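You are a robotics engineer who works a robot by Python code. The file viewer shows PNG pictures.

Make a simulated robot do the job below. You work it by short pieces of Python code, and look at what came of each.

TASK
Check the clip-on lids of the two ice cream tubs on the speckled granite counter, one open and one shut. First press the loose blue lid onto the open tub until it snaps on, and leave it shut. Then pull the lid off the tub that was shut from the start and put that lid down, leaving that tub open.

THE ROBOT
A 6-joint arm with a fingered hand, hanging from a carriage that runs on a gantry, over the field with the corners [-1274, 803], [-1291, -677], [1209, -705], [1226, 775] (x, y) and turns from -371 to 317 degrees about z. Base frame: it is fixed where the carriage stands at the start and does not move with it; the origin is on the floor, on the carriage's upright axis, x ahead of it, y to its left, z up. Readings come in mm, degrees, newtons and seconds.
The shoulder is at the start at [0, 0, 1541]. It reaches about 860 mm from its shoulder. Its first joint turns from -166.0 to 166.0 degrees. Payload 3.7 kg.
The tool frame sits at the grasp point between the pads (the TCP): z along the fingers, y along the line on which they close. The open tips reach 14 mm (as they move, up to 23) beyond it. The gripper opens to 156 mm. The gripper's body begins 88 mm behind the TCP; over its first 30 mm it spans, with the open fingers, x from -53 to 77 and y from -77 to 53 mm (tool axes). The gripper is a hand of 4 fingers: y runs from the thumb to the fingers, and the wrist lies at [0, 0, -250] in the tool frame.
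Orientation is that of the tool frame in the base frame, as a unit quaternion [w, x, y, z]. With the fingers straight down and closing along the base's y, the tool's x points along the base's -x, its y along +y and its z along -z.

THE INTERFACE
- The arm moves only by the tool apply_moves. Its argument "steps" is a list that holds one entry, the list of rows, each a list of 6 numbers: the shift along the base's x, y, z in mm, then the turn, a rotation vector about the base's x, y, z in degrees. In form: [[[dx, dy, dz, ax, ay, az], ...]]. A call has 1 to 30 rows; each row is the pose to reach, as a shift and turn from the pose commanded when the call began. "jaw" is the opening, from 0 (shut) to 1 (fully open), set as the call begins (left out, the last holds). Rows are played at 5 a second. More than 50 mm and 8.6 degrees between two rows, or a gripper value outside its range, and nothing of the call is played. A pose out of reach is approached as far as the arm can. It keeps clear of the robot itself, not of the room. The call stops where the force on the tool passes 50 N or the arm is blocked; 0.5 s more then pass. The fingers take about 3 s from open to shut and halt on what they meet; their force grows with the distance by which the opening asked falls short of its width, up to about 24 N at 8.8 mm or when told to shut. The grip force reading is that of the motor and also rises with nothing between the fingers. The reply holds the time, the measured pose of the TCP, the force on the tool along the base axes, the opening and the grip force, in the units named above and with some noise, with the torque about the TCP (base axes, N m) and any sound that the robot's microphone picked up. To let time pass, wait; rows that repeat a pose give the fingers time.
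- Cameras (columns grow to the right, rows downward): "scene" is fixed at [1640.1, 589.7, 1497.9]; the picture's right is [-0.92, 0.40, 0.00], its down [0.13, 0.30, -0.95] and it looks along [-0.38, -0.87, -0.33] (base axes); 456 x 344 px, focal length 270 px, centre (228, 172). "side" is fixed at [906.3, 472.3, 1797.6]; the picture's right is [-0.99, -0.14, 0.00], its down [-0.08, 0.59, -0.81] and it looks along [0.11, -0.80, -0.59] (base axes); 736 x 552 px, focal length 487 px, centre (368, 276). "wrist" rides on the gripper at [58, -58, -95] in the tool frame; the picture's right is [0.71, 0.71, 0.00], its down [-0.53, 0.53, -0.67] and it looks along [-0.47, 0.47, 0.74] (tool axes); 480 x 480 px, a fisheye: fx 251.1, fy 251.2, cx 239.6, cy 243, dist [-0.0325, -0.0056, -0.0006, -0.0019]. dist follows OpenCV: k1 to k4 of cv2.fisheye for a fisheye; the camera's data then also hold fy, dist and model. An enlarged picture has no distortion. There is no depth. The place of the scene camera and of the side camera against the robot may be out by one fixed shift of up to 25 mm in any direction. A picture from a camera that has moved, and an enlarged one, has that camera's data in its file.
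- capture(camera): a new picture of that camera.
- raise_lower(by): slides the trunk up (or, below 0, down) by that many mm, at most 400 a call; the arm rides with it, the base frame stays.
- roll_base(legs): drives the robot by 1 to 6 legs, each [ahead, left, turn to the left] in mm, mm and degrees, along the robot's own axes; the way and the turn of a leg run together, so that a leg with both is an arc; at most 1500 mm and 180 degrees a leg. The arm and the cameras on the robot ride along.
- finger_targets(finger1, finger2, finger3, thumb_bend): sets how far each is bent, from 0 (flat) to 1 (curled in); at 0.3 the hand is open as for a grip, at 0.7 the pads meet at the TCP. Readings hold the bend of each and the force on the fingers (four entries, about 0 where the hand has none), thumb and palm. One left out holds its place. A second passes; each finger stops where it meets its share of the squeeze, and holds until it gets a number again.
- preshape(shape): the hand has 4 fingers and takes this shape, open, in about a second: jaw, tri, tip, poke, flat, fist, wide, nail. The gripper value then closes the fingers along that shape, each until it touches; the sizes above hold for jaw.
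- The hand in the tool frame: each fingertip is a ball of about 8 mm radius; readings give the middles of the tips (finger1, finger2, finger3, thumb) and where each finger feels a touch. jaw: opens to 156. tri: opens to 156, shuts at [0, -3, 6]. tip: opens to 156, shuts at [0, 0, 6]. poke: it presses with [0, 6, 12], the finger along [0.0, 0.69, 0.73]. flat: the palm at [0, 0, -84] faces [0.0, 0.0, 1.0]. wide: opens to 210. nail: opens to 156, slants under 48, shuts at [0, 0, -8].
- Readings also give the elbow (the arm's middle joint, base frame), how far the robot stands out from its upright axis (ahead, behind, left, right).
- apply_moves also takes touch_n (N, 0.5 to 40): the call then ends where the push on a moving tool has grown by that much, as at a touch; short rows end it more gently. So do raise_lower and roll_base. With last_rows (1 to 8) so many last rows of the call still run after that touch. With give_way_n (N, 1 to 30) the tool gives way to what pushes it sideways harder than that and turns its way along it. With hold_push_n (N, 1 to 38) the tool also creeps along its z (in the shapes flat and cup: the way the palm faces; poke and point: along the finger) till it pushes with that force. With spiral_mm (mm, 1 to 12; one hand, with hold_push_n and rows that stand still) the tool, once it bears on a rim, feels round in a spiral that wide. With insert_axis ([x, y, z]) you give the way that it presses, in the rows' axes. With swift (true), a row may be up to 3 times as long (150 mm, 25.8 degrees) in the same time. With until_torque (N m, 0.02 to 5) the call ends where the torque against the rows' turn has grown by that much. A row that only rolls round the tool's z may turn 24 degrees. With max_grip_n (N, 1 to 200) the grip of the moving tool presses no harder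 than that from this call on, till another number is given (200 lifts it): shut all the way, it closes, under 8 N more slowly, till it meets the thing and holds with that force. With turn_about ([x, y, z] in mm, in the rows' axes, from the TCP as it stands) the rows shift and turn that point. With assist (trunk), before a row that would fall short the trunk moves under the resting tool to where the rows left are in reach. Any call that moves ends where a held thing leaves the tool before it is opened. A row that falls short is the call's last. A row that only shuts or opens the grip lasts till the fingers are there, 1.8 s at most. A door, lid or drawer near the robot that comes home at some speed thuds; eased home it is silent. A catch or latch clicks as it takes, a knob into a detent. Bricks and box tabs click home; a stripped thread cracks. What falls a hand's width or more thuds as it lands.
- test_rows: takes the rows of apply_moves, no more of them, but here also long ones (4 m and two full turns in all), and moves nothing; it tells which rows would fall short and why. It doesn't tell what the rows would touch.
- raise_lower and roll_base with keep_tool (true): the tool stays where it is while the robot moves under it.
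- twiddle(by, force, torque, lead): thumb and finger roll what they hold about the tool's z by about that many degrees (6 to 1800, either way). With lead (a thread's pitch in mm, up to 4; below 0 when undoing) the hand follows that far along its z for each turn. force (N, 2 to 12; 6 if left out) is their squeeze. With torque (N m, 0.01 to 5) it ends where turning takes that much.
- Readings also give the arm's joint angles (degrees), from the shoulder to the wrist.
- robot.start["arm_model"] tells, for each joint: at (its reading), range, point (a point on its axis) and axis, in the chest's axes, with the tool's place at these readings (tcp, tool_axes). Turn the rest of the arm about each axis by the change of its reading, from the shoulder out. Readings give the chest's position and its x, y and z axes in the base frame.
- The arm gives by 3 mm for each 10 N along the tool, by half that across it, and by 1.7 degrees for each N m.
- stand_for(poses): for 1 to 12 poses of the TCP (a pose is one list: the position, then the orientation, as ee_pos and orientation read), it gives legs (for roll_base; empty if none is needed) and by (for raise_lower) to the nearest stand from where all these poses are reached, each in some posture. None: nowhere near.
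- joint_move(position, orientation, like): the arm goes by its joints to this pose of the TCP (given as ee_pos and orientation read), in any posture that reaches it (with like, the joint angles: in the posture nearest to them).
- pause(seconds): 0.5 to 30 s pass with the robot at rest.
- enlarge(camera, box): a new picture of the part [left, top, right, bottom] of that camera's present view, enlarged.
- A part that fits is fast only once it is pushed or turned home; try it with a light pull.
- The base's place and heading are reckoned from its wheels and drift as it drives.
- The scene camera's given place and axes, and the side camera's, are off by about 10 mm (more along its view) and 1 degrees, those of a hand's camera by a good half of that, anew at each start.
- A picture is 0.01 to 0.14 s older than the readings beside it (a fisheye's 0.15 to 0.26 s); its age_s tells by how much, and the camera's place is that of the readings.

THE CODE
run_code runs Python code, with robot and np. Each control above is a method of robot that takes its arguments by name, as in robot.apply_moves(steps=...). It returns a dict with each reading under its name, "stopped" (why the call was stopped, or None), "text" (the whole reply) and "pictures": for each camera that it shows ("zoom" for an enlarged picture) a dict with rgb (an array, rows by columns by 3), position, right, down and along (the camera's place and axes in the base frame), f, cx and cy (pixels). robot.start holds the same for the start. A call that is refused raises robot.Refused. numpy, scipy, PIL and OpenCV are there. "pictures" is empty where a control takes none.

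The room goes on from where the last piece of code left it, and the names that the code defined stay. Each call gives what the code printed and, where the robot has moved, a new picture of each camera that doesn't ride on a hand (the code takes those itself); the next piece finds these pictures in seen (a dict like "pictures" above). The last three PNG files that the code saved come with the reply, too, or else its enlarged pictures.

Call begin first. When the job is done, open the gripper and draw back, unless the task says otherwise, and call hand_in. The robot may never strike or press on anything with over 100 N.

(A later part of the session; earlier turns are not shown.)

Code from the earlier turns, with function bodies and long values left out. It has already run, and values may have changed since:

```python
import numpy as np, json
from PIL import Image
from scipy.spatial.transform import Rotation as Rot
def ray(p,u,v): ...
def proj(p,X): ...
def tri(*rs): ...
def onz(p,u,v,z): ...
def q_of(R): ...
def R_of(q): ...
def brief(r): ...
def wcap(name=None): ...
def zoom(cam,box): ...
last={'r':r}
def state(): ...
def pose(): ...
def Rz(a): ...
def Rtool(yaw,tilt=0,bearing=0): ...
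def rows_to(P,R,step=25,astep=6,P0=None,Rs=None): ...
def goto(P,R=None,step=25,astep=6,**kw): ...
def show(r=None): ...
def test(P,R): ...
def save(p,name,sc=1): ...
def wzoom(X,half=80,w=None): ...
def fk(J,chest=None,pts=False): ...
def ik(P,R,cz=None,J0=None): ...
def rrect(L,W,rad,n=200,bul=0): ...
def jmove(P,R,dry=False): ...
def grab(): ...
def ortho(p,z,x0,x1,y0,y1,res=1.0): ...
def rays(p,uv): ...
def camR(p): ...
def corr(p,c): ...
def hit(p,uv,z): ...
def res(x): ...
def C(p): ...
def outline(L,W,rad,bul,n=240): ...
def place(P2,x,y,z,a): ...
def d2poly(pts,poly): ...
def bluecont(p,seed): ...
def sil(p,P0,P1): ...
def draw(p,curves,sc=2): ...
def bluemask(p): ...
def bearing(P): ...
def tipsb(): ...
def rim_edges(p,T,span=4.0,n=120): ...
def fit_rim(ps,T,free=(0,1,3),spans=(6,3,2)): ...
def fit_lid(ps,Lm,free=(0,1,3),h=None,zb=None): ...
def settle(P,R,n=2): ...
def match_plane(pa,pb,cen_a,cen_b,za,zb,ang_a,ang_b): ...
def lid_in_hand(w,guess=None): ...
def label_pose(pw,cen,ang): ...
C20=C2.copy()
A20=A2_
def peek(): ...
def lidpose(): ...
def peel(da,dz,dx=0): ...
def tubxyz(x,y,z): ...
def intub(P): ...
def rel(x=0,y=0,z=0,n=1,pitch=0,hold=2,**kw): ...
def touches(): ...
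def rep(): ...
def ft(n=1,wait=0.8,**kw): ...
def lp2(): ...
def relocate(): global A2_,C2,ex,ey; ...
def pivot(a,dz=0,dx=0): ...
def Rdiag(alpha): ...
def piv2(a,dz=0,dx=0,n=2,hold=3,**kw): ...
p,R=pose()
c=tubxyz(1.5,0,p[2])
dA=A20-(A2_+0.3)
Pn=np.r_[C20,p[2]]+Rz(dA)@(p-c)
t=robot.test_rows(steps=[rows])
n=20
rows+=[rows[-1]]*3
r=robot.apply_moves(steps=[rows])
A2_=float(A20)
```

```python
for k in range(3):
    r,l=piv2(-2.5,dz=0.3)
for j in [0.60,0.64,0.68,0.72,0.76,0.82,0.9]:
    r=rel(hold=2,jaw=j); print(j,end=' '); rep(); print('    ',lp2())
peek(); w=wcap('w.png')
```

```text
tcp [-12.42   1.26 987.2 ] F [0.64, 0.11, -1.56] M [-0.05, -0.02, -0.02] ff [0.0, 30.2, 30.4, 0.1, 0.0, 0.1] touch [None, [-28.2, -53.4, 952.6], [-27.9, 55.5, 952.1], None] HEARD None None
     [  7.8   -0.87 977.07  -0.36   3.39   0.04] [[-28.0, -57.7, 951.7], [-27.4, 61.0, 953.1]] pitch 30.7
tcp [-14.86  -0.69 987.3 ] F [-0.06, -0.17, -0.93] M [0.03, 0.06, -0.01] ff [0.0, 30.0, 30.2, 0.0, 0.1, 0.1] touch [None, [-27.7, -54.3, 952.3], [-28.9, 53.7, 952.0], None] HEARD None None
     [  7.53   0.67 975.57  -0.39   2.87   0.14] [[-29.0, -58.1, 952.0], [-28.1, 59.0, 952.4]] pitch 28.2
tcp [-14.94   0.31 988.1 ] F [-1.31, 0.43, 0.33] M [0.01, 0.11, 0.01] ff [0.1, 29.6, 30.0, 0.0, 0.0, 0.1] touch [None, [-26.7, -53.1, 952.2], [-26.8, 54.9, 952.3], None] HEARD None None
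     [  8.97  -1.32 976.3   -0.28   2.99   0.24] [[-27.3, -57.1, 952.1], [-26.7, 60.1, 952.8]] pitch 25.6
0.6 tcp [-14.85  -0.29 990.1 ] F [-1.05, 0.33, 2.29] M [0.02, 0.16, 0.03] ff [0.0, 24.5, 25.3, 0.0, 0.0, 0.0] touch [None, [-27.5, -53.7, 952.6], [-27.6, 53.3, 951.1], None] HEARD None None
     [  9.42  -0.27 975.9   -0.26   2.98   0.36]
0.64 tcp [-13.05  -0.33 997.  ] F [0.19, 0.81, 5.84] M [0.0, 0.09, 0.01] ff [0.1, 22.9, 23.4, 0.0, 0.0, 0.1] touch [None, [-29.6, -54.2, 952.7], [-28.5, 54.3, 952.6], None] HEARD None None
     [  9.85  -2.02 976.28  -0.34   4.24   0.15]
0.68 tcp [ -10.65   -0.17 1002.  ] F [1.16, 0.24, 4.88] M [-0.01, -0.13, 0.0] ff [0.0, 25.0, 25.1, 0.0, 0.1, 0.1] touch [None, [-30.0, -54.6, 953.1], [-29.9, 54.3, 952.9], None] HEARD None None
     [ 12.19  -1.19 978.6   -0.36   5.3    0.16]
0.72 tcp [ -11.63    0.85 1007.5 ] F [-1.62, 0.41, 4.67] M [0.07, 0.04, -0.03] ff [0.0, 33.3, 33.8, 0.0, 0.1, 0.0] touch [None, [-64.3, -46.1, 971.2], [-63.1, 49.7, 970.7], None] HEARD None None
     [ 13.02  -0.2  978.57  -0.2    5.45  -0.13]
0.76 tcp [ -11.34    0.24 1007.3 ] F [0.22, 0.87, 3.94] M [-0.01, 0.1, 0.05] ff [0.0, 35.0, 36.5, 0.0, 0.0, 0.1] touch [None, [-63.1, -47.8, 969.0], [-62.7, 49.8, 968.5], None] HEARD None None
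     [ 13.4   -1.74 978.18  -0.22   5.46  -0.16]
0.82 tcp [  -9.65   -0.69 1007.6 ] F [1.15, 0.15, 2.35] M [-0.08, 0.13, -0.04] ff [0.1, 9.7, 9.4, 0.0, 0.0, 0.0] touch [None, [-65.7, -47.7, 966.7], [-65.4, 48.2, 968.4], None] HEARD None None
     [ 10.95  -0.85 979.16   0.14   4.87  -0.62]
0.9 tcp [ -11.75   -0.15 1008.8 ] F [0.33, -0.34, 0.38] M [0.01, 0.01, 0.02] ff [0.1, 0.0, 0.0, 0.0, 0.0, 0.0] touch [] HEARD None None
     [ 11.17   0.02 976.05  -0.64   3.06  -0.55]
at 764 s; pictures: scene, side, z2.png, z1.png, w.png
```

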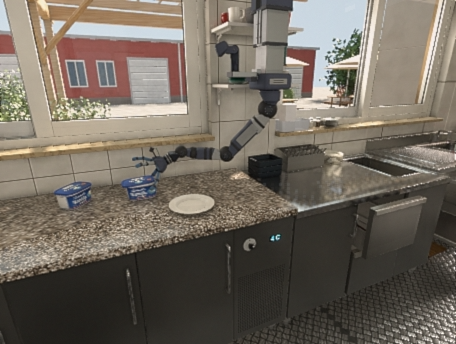

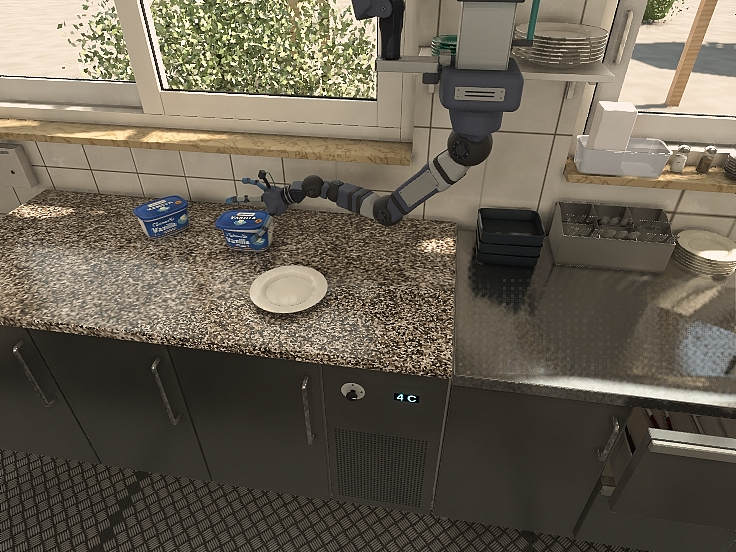

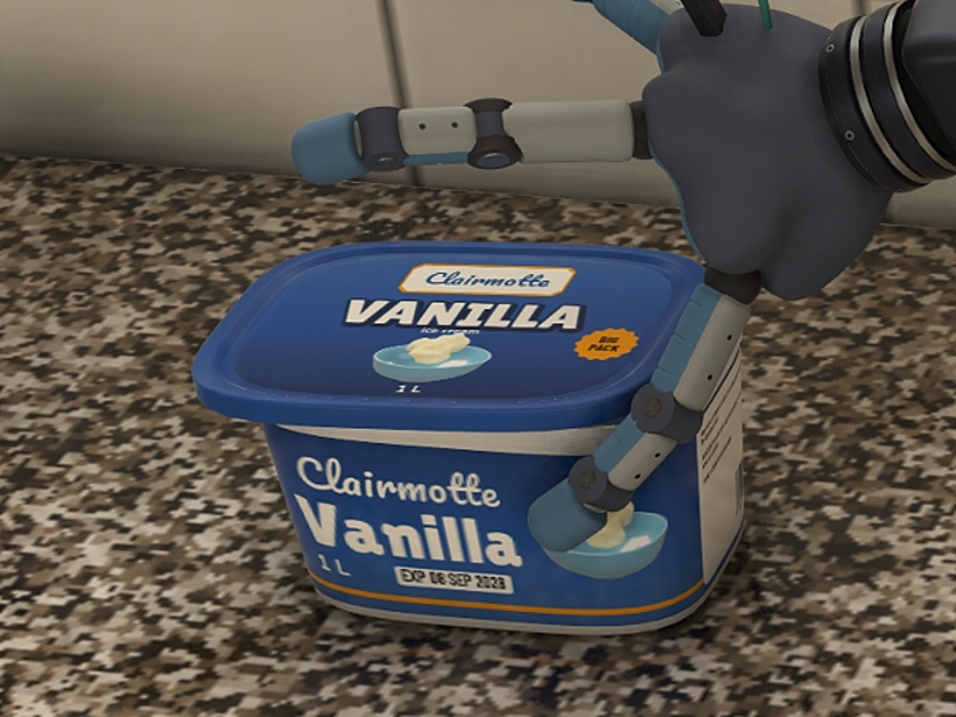

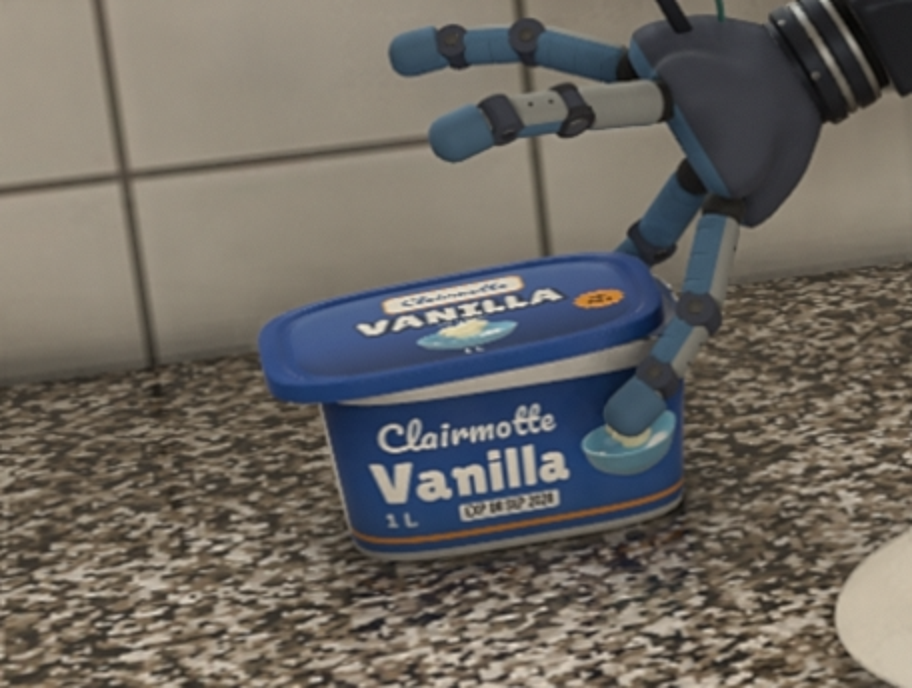

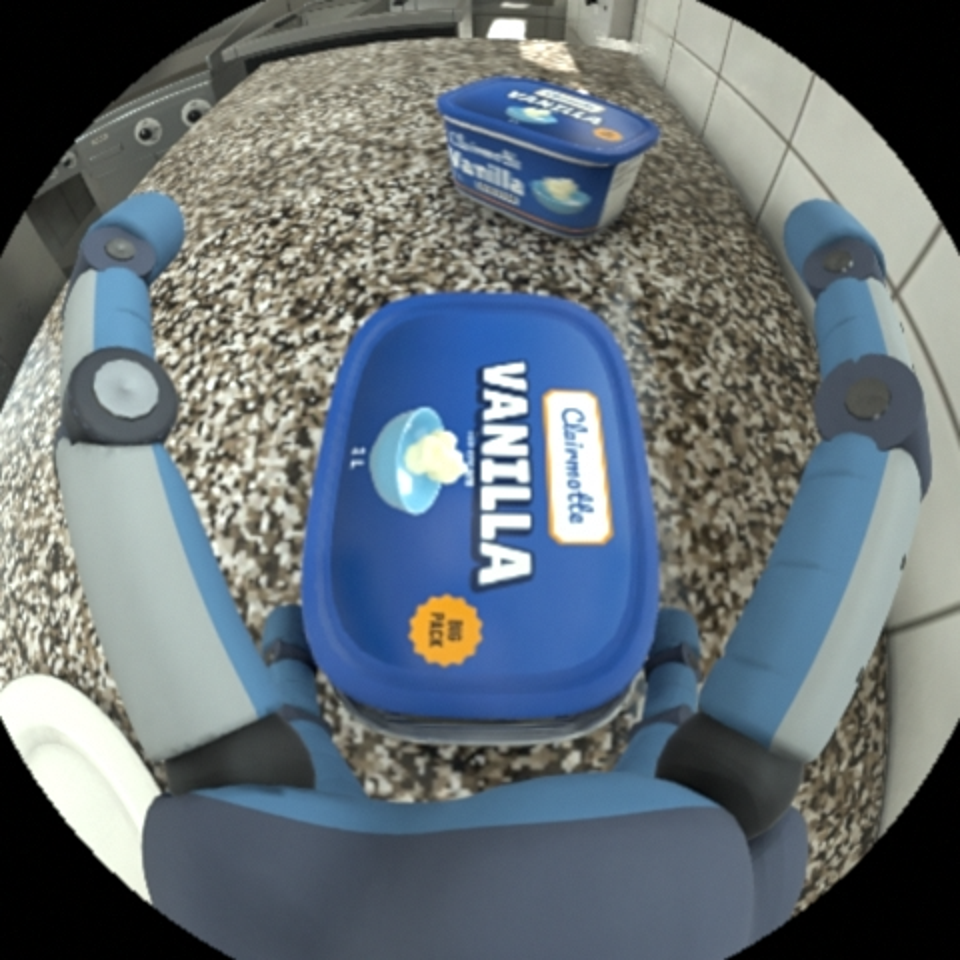

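```python
r=rel(hold=3,jaw=1.0); rep(); print(intub(tipsb()).round(1).tolist())
r=rel(x=-90,n=12,touch_n=2); rep(); print(lp2())
if not r['stopped']:
    r=robot.raise_lower(by=200); last['r']=r
    print(r['text'])
```

```text
tcp [ -11.75   -0.15 1008.8 ] F [-0.21, 0.15, 0.17] M [-0.01, -0.02, -0.02] ff [0.0, 0.0, 0.0, 0.0, 0.0, 0.0] touch [] HEARD None None
[[8.9, -80.6, 1087.5], [-55.2, -80.4, 939.6], [-52.3, 78.0, 940.0], [8.9, 79.5, 1087.0]]
tcp [-104.94    1.12  987.  ] F [-0.11, 0.4, 0.0] M [0.04, 0.0, -0.01] ff [0.0, 0.0, 0.0, 0.1, 0.1, 0.1] touch [] HEARD None None
[ 10.26  -0.31 975.37  -0.48   3.42  -0.63]
clock: 772.4
ee_pos: [1418.5, -870.5, 1187.5]
orientation: [-0.21, 0.783, -0.318, 0.492]
contact_force: [-0.1, 0.3, 0.4]
moment: [0.02, -0.01, -0.01]
gripper_width: 209.4
grip_force: 0.1
shape: wide
bend: [0.05, 0.04, 0.08, 0.0]
finger forces: [0.0, 0.0, 0.0, 0.0, 0.0, 0.1]
fingertips: [[113.8, -0.3, -12.4], [0.0, 113.9, -12.0], [-111.3, 1.1, -9.8], [-0.1, -112.8, -12.6]]
joint angles: [34.7, 21.7, 0.0, 89.0, -43.6, -41.5, 150.9]
elbow: [960.6, -780.4, 1241.6]
trunk travel left (down, up): [-609.0, 70.0]
robot x, y, heading: [828.8, -693.2, 0.7]
stands out: [620.0, 94.0, 94.0, 281.0]
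chest position: [831.8, -692.8, 1542.2]
chest axes: [[0.9999, 0.0139, 0.0001], [-0.0139, 0.9999, 0.0], [-0.0001, 0.0, 1.0]]
at 772 s; pictures: scene, side
```

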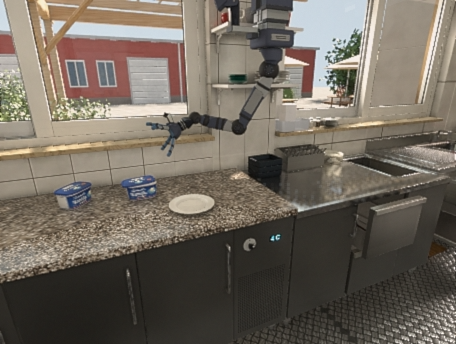

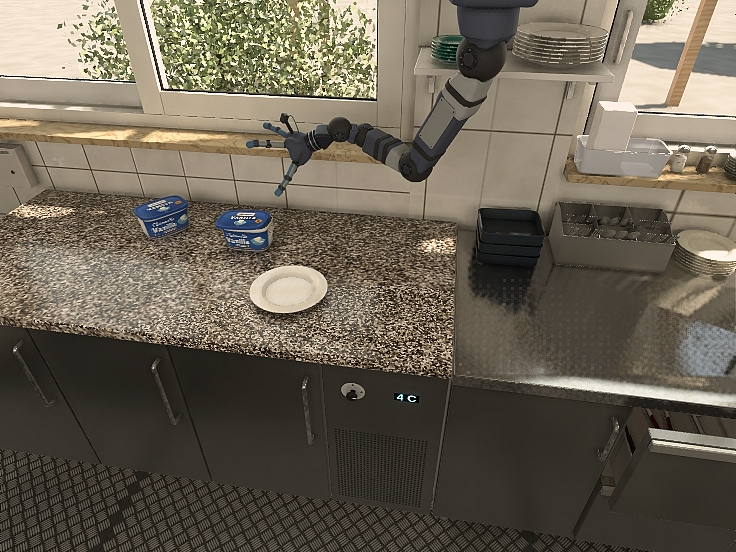

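```python
r=robot.roll_base(legs=[[220,131,0]]); last['r']=r; print(r['stopped'], r['robot x, y, heading'], r['ee_pos'])
r=robot.preshape(shape='nail'); last['r']=r
r=rel(hold=2,jaw=1.0); print(r['fingertips'],r['chest position'])
PL=tubxyz(9,-0.3,1165); RV=Rtool(A2_-0.5-180)
jmove(PL,RV,dry=True)
```

```text
None [1043.9, -559.1, 1.0] [1632.7, -735.2, 1186.7]
[[114.6, 0.2, -10.1], [-0.5, 86.1, 6.1], [-111.7, 0.0, -8.5], [0.0, -86.2, 6.0]] [1046.4, -558.6, 1540.1]
J [ 28.37  68.85   0.    21.15  44.64 -90.01  17.35] err 0.0 elbow [1338.42 -710.58 1450.46] tips box [1419.85 -995.75 1073.7 ] [1708.21 -656.2  1262.85]
at 776 s; pictures: scene, side
```

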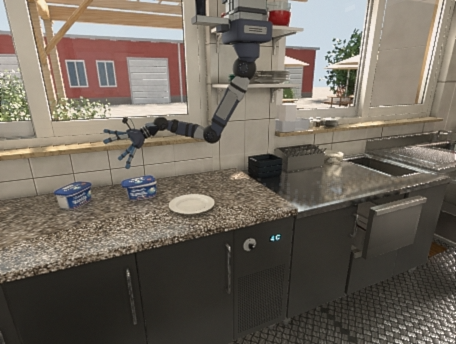

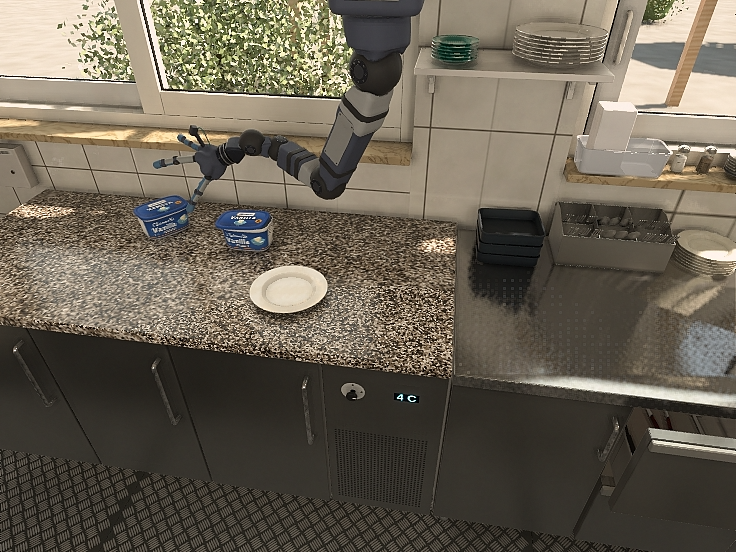

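```python
for dz in [340,360,375,390,410,440,480,520]:
    P=PL.copy();P[2]=1540-dz
    for J0 in ([33,60,0,45,0,-105,60],[33,55,0,25,0,-78,60]):
        J,e,el=ik(P,RV,J0=J0);print(dz,J.round(0),e)
```

```text
340 [  33.   60.    0.   47.    0. -108.   57.] 0.0
340 [  33.   60.    0.   47.    0. -108.   57.] 0.0
360 [  33.   59.    0.   45.    0. -105.   57.] 0.0
360 [  33.   59.    0.   45.    0. -105.   57.] 0.0
375 [  33.   59.    0.   43.    0. -102.   57.] 0.0
375 [  33.   59.    0.   43.    0. -102.   57.] 0.0
390 [ 33.  59.   0.  40.   0. -99.  57.] 0.0
390 [ 33.  59.   0.  40.   0. -99.  57.] 0.0
410 [ 33.  59.   0.  36.   0. -95.  57.] 0.0
410 [ 33.  59.   0.  36.   0. -95.  57.] 0.0
440 [ 33.  61.   0.  24.  -0. -85.  57.] 0.0
440 [ 33.  61.   0.  24.  -0. -85.  57.] 0.0
480 [ 33.  62.   0.  14.  -0. -74.  57.] 7.2
480 [ 33.  62.   0.  14.  -0. -74.  57.] 7.2
520 [ 33.  58.   0.  14.  -0. -68.  57.] 18.0
520 [ 33.  58.   0.  14.  -0. -68.  57.] 18.0
at 776 s; pictures: none, as the robot has not moved
```

```python
def jmove2(P,R,J0,dry=False):
    J,e,el=ik(np.array(P,float),R,J0=J0)
    Ja=np.array(last['r']['joint angles']);tips=np.array(last['r']['fingertips'])
    path=[fk(Ja+(J-Ja)*t) for t in np.linspace(0,1,11)]
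    T=np.vstack([p+tips@Rm.T for p,Rm in path])
    print('J',J,'err',e,'elbow',el,'tips box',T.min(0),T.max(0))
    if dry or e>2 or T[:,2].min()<1030 or T[:,1].min()<-1030: print('not moved'); return
    r=robot.joint_move(position=[float(x) for x in P],orientation=q_of(R),like=[float(x) for x in J]);last['r']=r;show();return r
PL[2]=1185
r=jmove2(PL,RV,[33,59,0,45,0,-105,57])
w=wcap('w.png')
```

```text
J [  33.48   59.65    0.     45.7     0.01 -105.35   56.86] err 0.0 elbow [1308.04 -726.02 1398.95] tips box [1419.85 -968.28 1083.81] [1695.25 -656.2  1262.85]
pos [1530.6, -868.8, 1185.2] F [0.3, -0.4, 0.7] M [0.0, 0.01, -0.01] w 155.8 gf 0.2 ff [0.1, 0.0, 0.0, 0.0, 0.0, 0.1] elbow [1307.1, -725.8, 1396.5] J [33.5, 59.4, 0.0, 46.3, 0.4, -105.5, 56.5] stop None
at 779 s; pictures: scene, side, w.png
```

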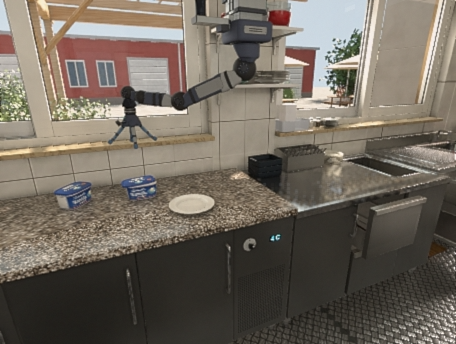

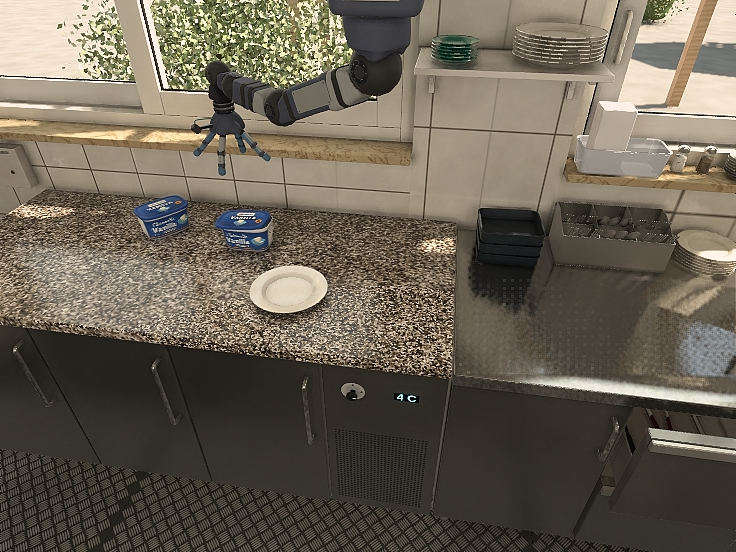

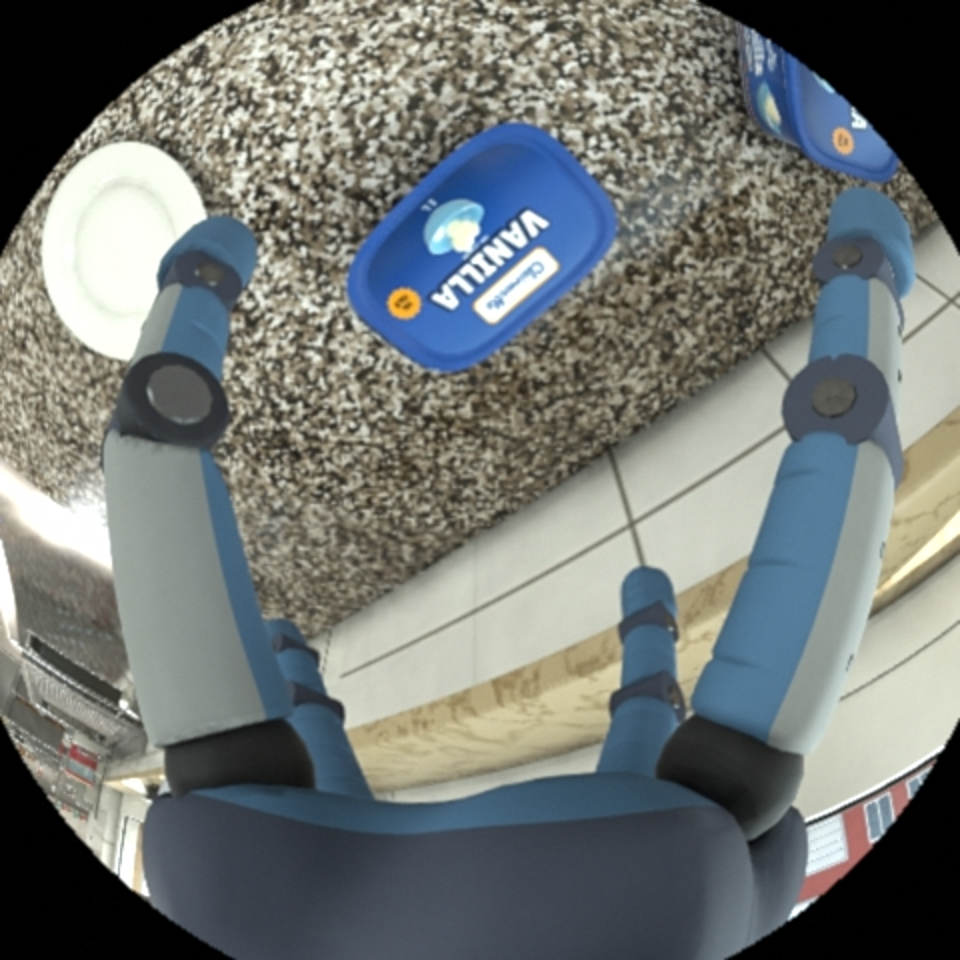

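```python
r=robot.raise_lower(by=-160); last['r']=r; show()
os_=[label_pose(C(wcap()),[*tubxyz(9,0,0)[:2],976],A2_) for k in range(3)]
for o in os_: print(o)
w=wcap('w.png')
```

```text
pos [1533.7, -868.9, 1025.2] F [0.6, 0.0, 0.7] M [0.01, -0.01, -0.04] w 155.8 gf 0.1 ff [0.0, 0.0, 0.0, 0.0, 0.0, 0.1] elbow [1309.0, -724.5, 1239.7] J [33.5, 59.6, 0.0, 45.5, 0.3, -104.9, 56.8] stop None
(array([1533.41, -867.78,  975.86,    0.03,    3.22,   -0.55]), 114, 0.0575274019445402)
(array([1533.41, -867.77,  975.88,    0.06,    3.21,   -0.55]), 114, 0.056075011432085375)
(array([1533.4 , -867.79,  975.84,    0.03,    3.22,   -0.55]), 114, 0.06565130192473134)
at 781 s; pictures: scene, side, w.png
```

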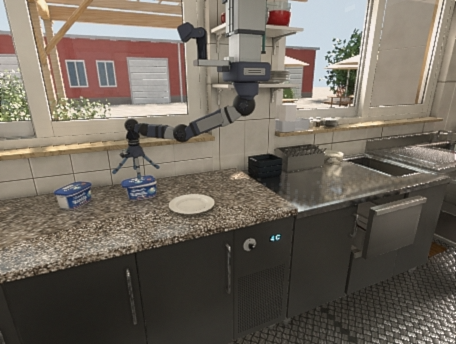

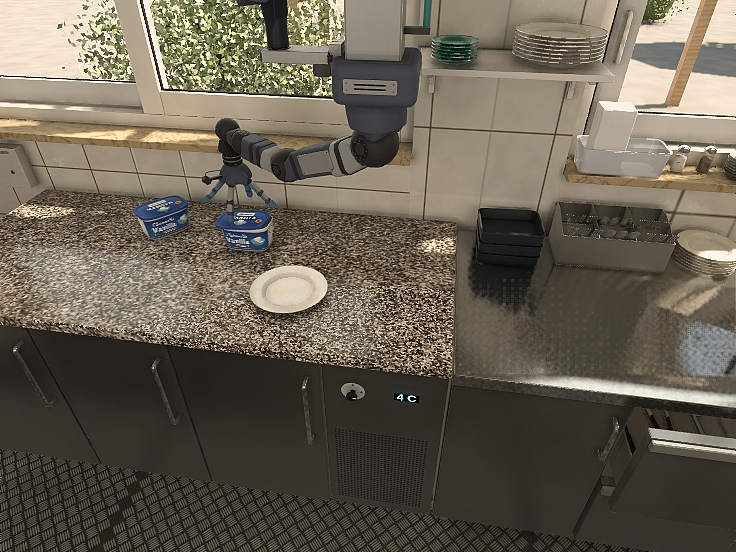

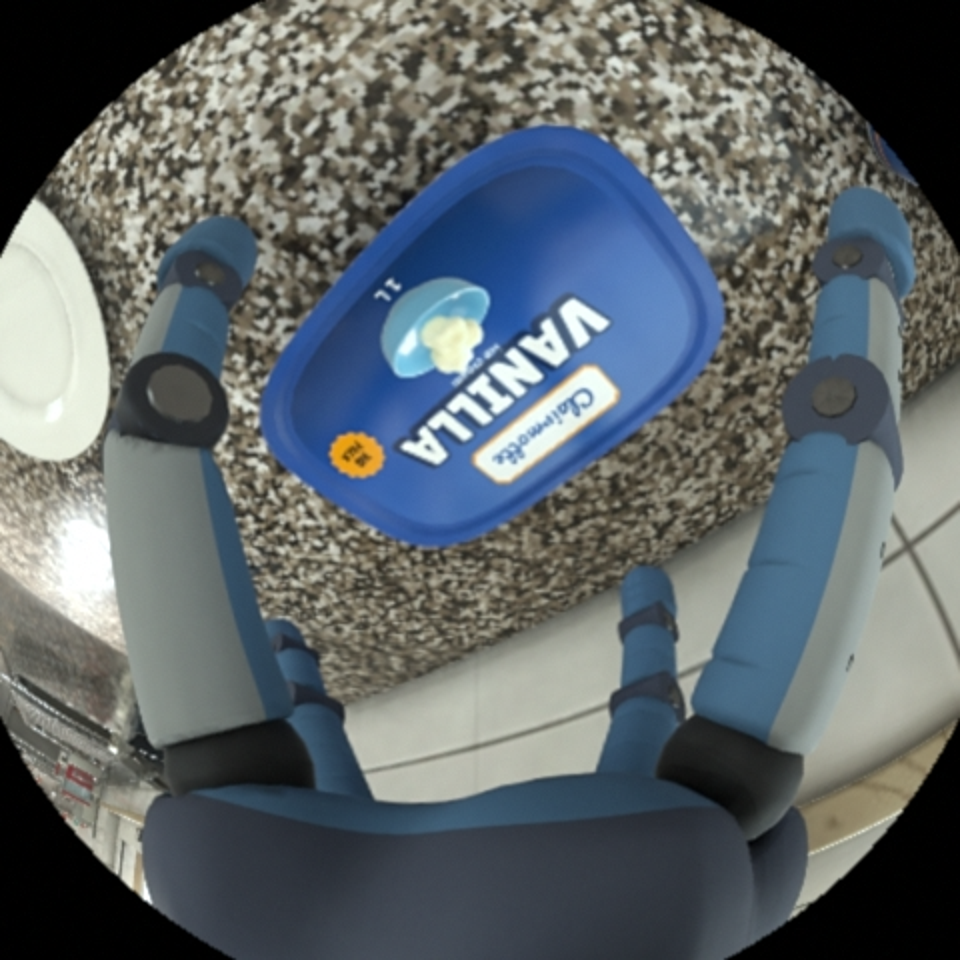

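```python
o=np.mean([q[0] for q in os_],0)
RL=Rot.from_rotvec(np.radians([0,o[4],0])).as_matrix()
RG=RL@Rtool(A2_+o[5]-180)
nrm=RL@np.array([0,0,1.])
PG=o[:3]+3.5*nrm
r=goto(np.r_[PG[:2],1025],RG,step=5,astep=1); settle(np.r_[PG[:2],1025],RG)
r=robot.raise_lower(by=float(PG[2]-1025),touch_n=3); last['r']=r; show()
settle(PG,RG)
print(lid_in_hand(wcap())[0::2])
for j in [0.84,0.80,0.76,0.73]:
    r=rel(hold=4,jaw=j,max_grip_n=5); print(j,r['gripper_width'],r['grip_force'],r['finger forces'],r['mean force'],r.get('touch'),r.get('heard'))
print(lid_in_hand(wcap())[0::2])
peek(); w=wcap('w.png')
```

```text
settled [1534.2 -866.1 1025.3] [-0.21  0.47  0.25]
pos [1534.7, -865.2, 980.0] F [-0.3, -0.4, 0.3] M [0.02, 0.03, 0.0] w 155.8 gf 0.0 ff [0.1, 0.0, 0.0, 0.0, 0.1, 0.1] elbow [1316.1, -729.4, 1215.7] J [33.3, 63.4, 0.0, 36.7, -5.9, -102.6, 63.1] stop None
settled [1533.4 -867.9  978.7] [0.25 0.24 0.24]
(array([1.8 , 1.3 , 5.44]), array([1534.92, -869.21,  973.18,   -0.11,    3.2 ,    0.25]), np.float64(0.12615633080415023))
0.84 130.0 0.0 [0.1, 0.0, 0.0, 0.0, 0.1, 0.0] [-0.13, 0.09, 0.09] None None
0.8 124.9 0.1 [0.1, 0.1, 0.0, 0.0, 0.0, 0.0] [0.07, 0.03, -0.03] None None
0.76 117.2 0.6 [0.0, 1.4, 0.0, 0.1, 1.0, 0.0] [0.32, -0.49, -0.03] [None, [0.0, 60.5, 5.9], None, [-0.1, -60.1, 6.2]] None
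0.73 114.6 3.6 [0.1, 4.5, 0.0, 0.0, 3.6, 0.0] [-0.18, -1.1, 0.26] [None, [-0.1, 60.0, 6.1], None, [-0.5, -60.8, 5.7]] None
(array([-0.27, -0.01,  5.39]), array([1533.65, -868.72,  973.13,   -0.08,    3.13,    1.39]), np.float64(0.1152238771011298))
at 800 s; pictures: scene, side, z2.png, z1.png, w.png
```

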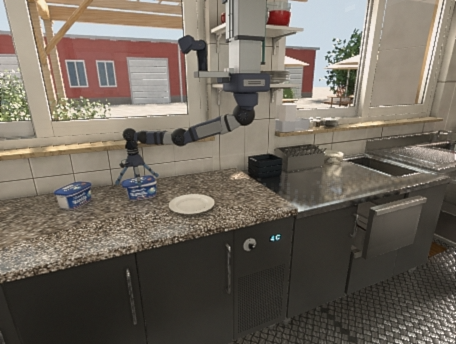

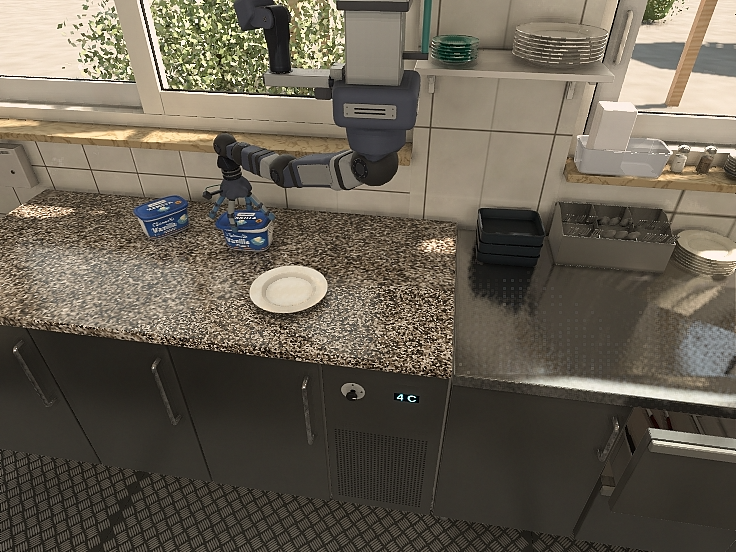

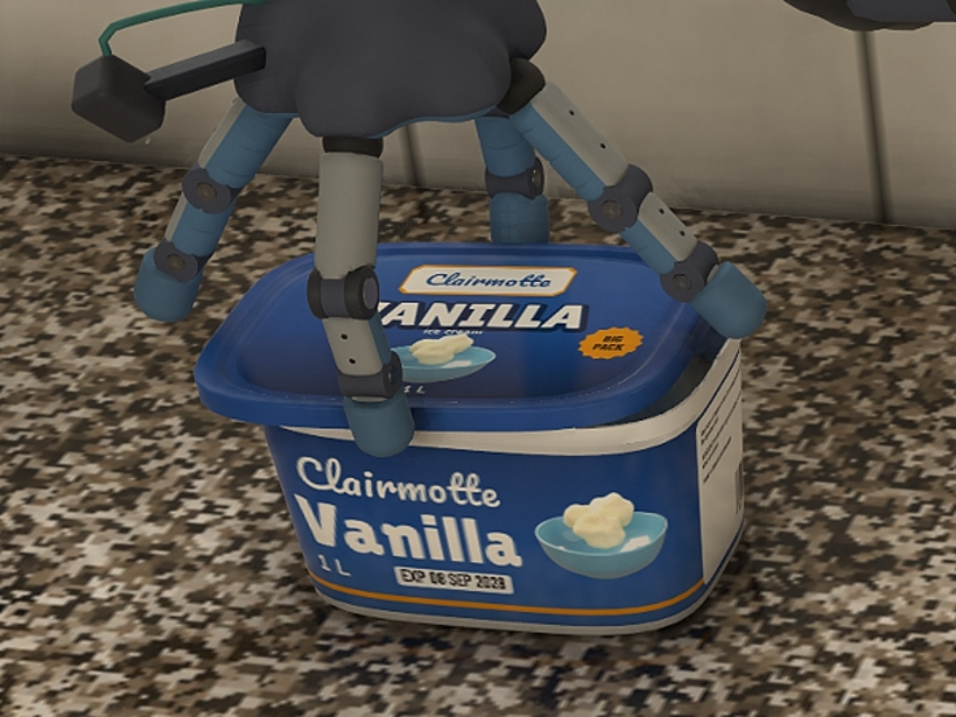

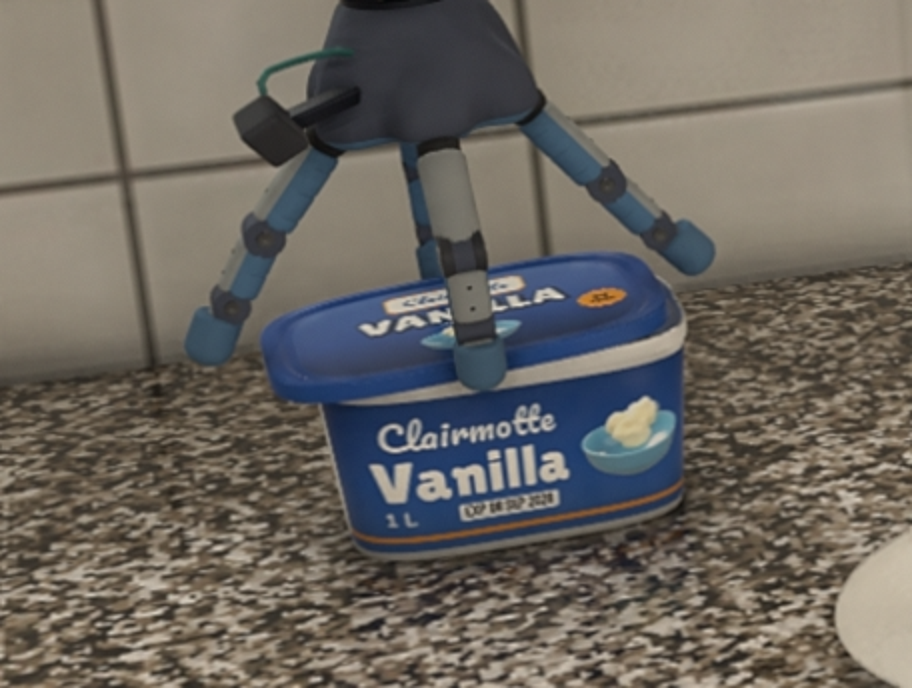

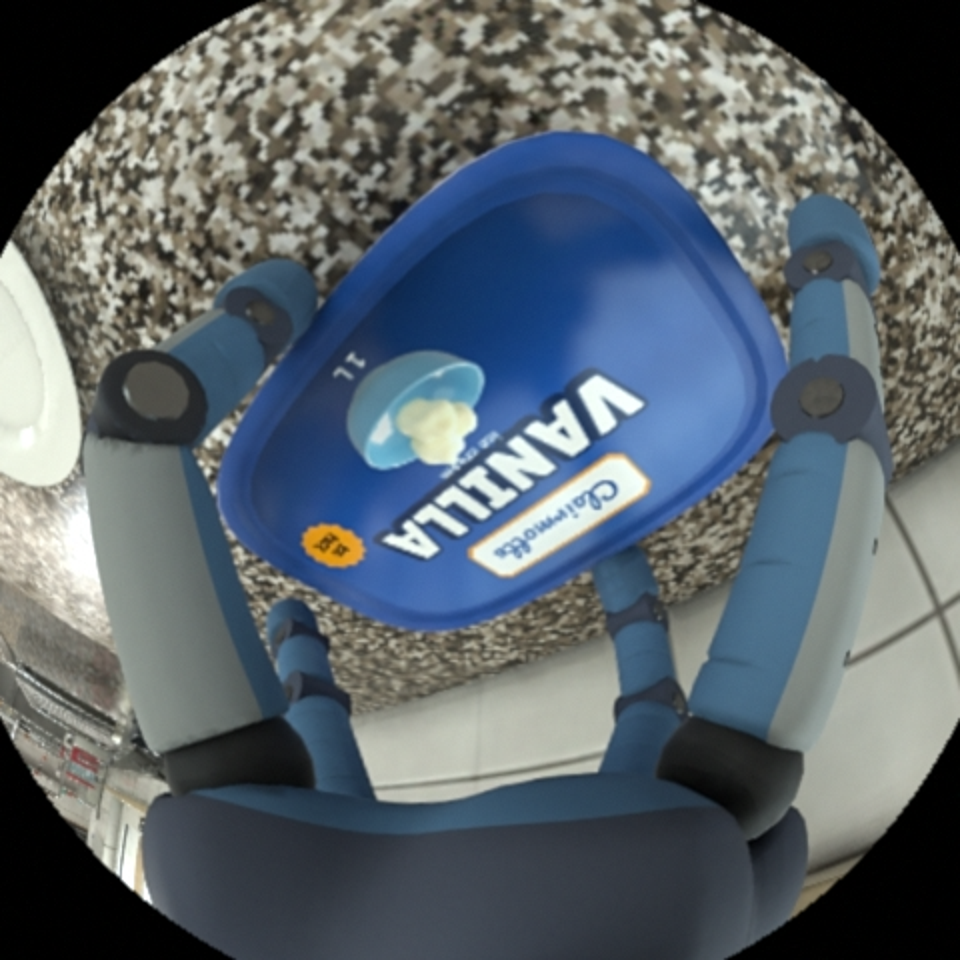

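```python
r=rel(hold=3,jaw=0.82); print(r['finger forces'])
r=rel(z=-2.5,hold=3); show()
for j in [0.78,0.76,0.73]:
    r=rel(hold=4,jaw=j,max_grip_n=5); print(j,r['gripper_width'],r['grip_force'],r['finger forces'],r['mean force'],r.get('touch'),r.get('heard'))
print(lid_in_hand(wcap())[0::2])
r=robot.raise_lower(by=12,touch_n=3); last['r']=r; show(); print(r.get('heard'))
print(lid_in_hand(wcap())[0::2])
peek()
```

```text
[0.0, 0.0, 0.1, 0.0, 0.0, 0.0]
pos [1533.0, -867.9, 977.2] F [-0.4, 0.2, 0.9] M [-0.02, 0.02, 0.01] w 127.0 gf 0.0 ff [0.0, 0.1, 0.1, 0.1, 0.0, 0.0] elbow [1318.7, -733.1, 1219.3] J [33.7, 64.0, 0.0, 35.0, -9.0, -101.5, 65.8] stop None
    ['mean force: [0.36, 0.1, -0.03]', "joints allow a turn about the tool's z of: [110.0, -260.0]"]
0.78 121.3 0.0 [0.1, 0.1, 0.1, 0.0, 0.0, 0.1] [0.09, -0.21, -0.42] None None
0.76 119.8 0.1 [0.0, 0.1, 0.0, 0.0, 0.1, 0.0] [0.0, -0.28, 0.05] None None
0.73 116.1 5.1 [0.0, 4.4, 0.1, 0.0, 4.4, 0.1] [0.01, 0.22, -0.11] [None, [0.3, 59.6, 5.9], None, [0.6, -60.3, 4.8]] None
(array([-0.18, -0.2 ,  1.22]), array([1532.76, -867.71,  975.99,    0.04,    3.45,    1.25]), np.float64(0.17592985928810378))
pos [1532.5, -868.7, 987.9] F [0.3, -0.2, 0.4] M [0.01, -0.01, -0.02] w 125.6 gf 4.9 ff [0.2, 4.2, 1.1, 0.0, 4.0, 0.0] elbow [1312.7, -731.7, 1229.0] J [33.7, 63.9, 0.0, 35.8, -8.5, -102.2, 65.3] stop None
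    ['touch: [-, [0.1, 59.9, 6.1], [-87.4, -0.7, 0.4], [0.4, -60.1, 6.5]]']
None
(array([ 2.44, -0.27,  0.48]), array([1534.91, -868.43,  987.29,    0.51,    2.99,    1.45]), np.float64(0.14126207496677523))
at 809 s; pictures: scene, side, z2.png, z1.png
```

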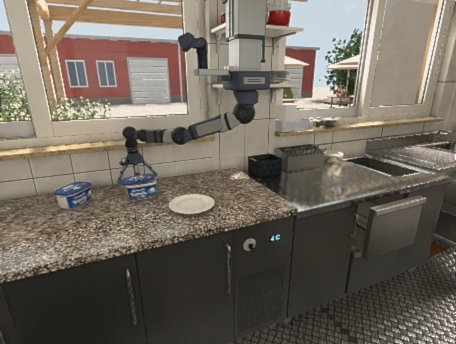

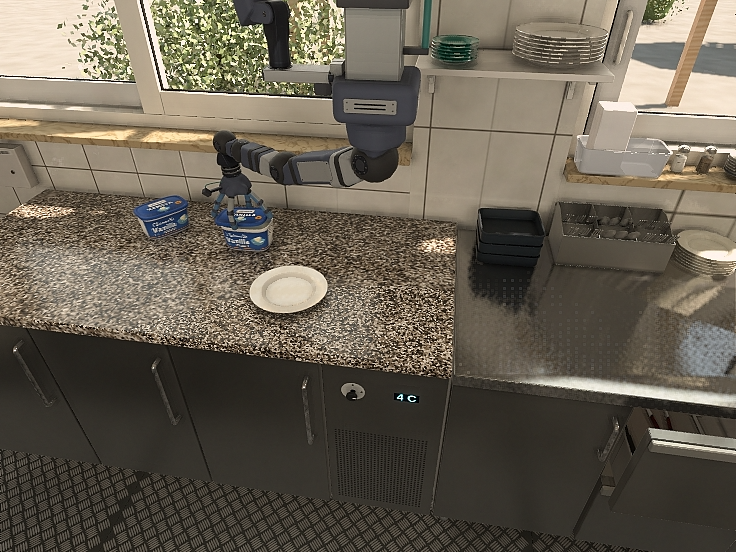

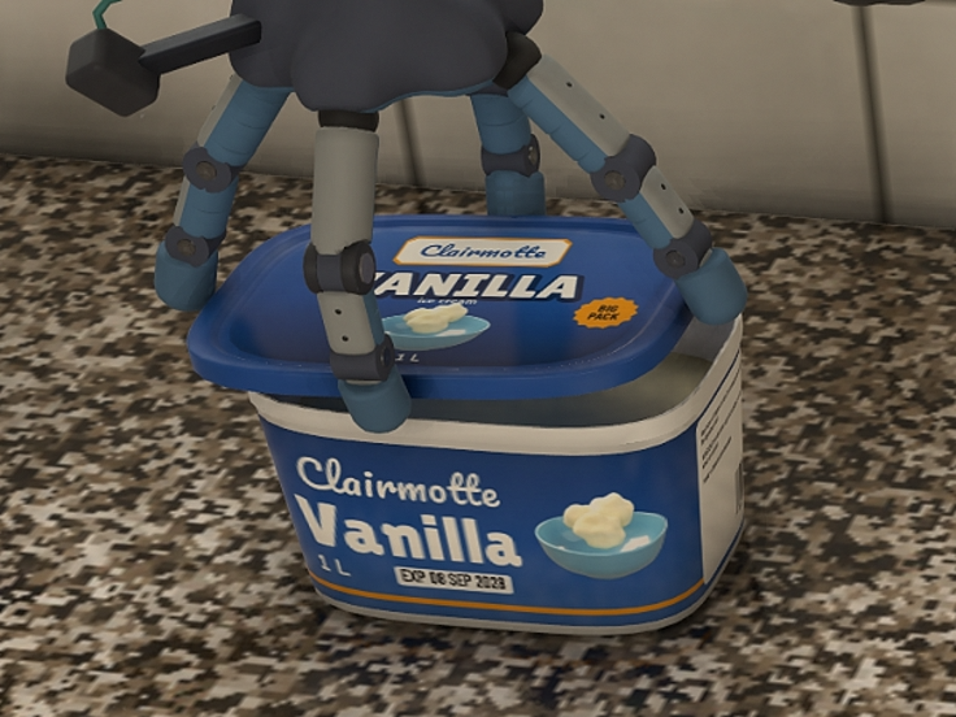

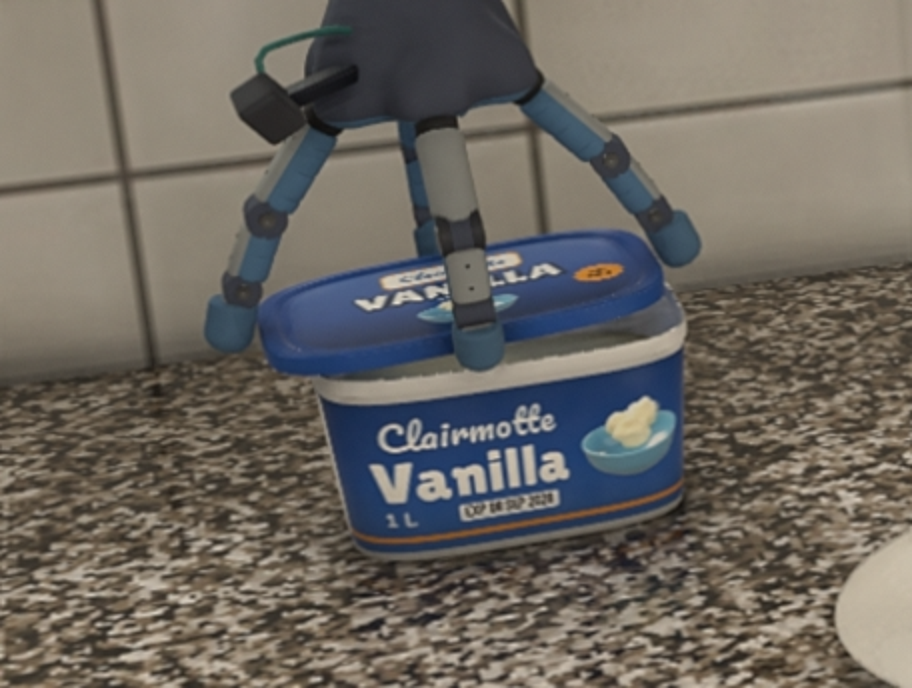

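```python
r=robot.raise_lower(by=25,touch_n=3); last['r']=r; show()
a=lid_in_hand(wcap()); print(a[0],a[2])
r=rel(pitch=-float(a[2][4]),n=4,hold=2); show()
a=lid_in_hand(wcap()); print(a[0],a[2])
r=robot.pause(seconds=2); last['r']=r
a=lid_in_hand(wcap()); print(a[0],a[2], r['finger forces'])
s=seen['side'] if 'side' in seen else None
p=robot.capture(camera='side')['pictures']['side']
im=Image.fromarray(p['rgb']).convert('RGB')
from PIL import ImageDraw
d=ImageDraw.Draw(im)
pts=np.array([[1620+sx*86,-670+sy*60,880] for sx,sy in [(-1,-1),(1,-1),(1,1),(-1,1),(-1,-1)]],float)
uv=proj(p,pts); d.line([tuple(u) for u in uv],fill=(255,0,0),width=1)
im.crop((80,130,400,400)).resize((960,810),Image.BICUBIC).save('plan.png')
```

```text
pos [1534.5, -866.9, 1013.3] F [-0.2, -0.2, -0.1] M [-0.02, 0.0, -0.01] w 125.2 gf 5.0 ff [0.1, 4.7, 1.3, 0.0, 4.2, 0.0] elbow [1317.5, -732.1, 1250.4] J [33.6, 63.8, 0.0, 36.2, -8.2, -102.5, 65.1] stop None
    ['touch: [-, [-0.8, 60.5, 6.2], [-88.5, 0.1, 0.3], [0.2, -59.9, 5.7]]']
[-1.82  0.85  2.32] [1532.57 -867.76 1011.08    0.02    3.27    1.3 ]
pos [1534.6, -867.5, 1015.6] F [0.7, 0.5, -1.0] M [0.02, 0.0, -0.03] w 124.6 gf 5.1 ff [0.2, 4.3, 1.1, 0.0, 4.3, 0.0] elbow [1308.1, -722.8, 1230.0] J [33.3, 59.8, 0.0, 45.1, 0.2, -104.8, 57.0] stop None
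    ['mean force: [-0.28, -0.61, -0.11]', 'touch: [-, [0.1, 59.6, 6.7], [-89.0, 0.1, 0.2], [-1.2, -59.9, 5.9]]', "joints allow a turn about the tool's z of: [110.0, -230.0]"]
[-0.63 -0.43  1.9 ] [1533.97 -867.07 1013.7     0.35   -0.08    1.31]
[-0.74 -0.36  1.91] [1533.96 -867.24 1013.69    0.14    0.03    1.3 ] [0.1, 4.2, 1.0, 0.0, 4.3, 0.0]
at 815 s; pictures: scene, side, plan.png
```

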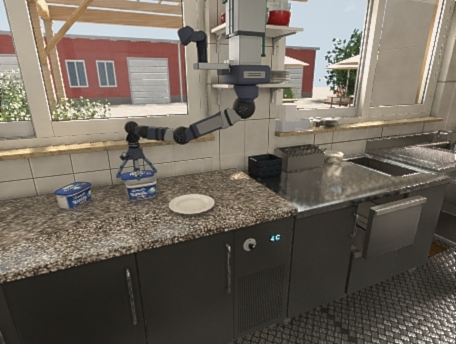

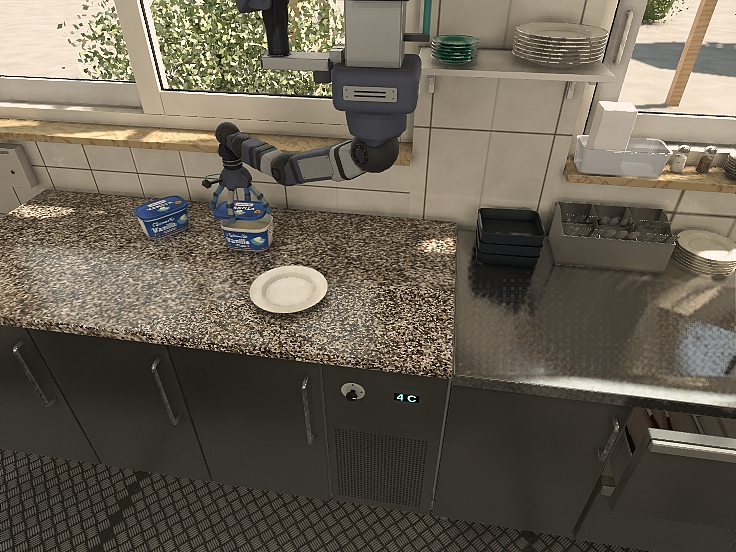

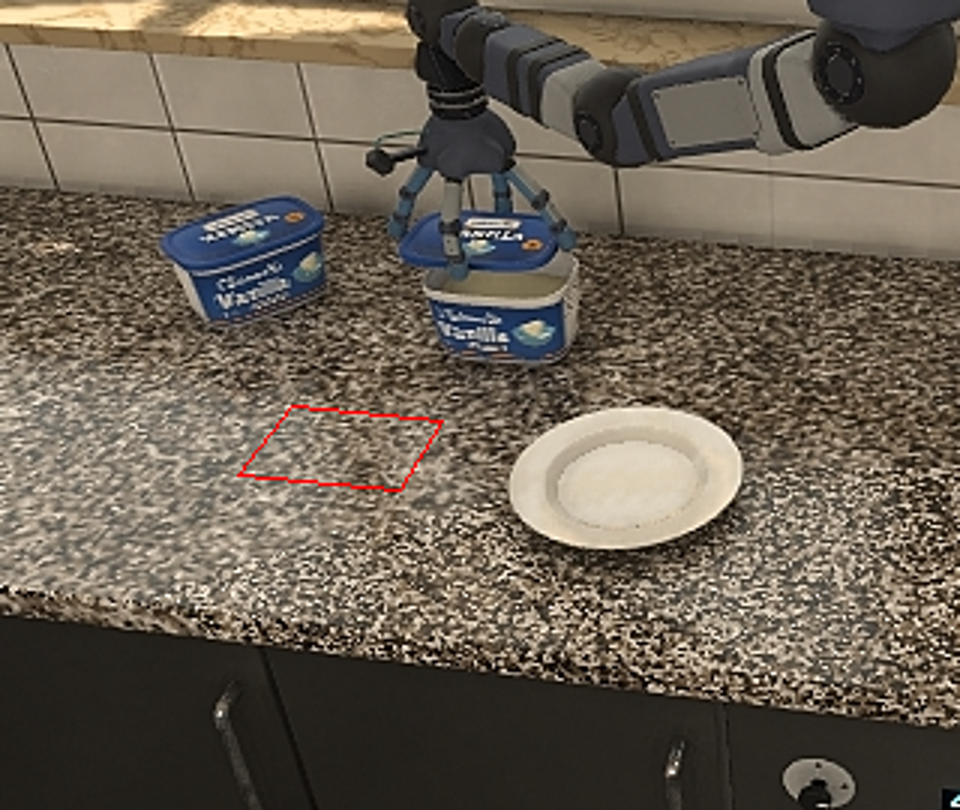

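```python
r=robot.roll_base(legs=[[90,196,0]],touch_n=5); last['r']=r; show()
a=lid_in_hand(wcap()); print(a[0],a[2])
if not r['stopped'] and a[0][2]<5:
    r=robot.raise_lower(by=float(919-pose()[0][2]),touch_n=3); last['r']=r; show()
    a=lid_in_hand(wcap()); print(a[0],a[2])
w=wcap('w.png')
```

```text
pos [1622.7, -671.6, 1013.7] F [-0.1, -0.1, -0.1] M [-0.06, 0.01, 0.01] w 125.1 gf 4.8 ff [0.0, 4.4, 1.2, 0.0, 4.3, 0.1] elbow [1395.2, -529.0, 1230.7] J [33.4, 59.8, 0.0, 45.1, 0.2, -104.8, 57.0] stop None
    ['touch: [-, [0.0, 59.4, 6.5], [-89.4, -1.0, 0.6], [-0.2, -59.5, 6.2]]']
[-0.71 -0.8   0.59] [1621.98 -670.8  1013.1     0.26   -0.02    1.23]
pos [1621.8, -671.2, 918.0] F [0.1, -0.3, 0.9] M [0.0, -0.01, 0.01] w 125.4 gf 4.6 ff [0.2, 4.7, 1.0, 0.0, 4.7, 0.0] elbow [1395.5, -529.9, 1134.4] J [33.4, 59.8, 0.0, 44.9, 0.2, -104.6, 57.0] stop None
    ['touch: [-, [1.0, 59.2, 5.5], [-88.3, -0.5, 0.2], [0.4, -59.7, 6.3]]']
[ 0.41 -0.88  0.44] [1622.2  -670.32  917.56    0.39    0.06    1.36]
at 826 s; pictures: scene, side, w.png
```

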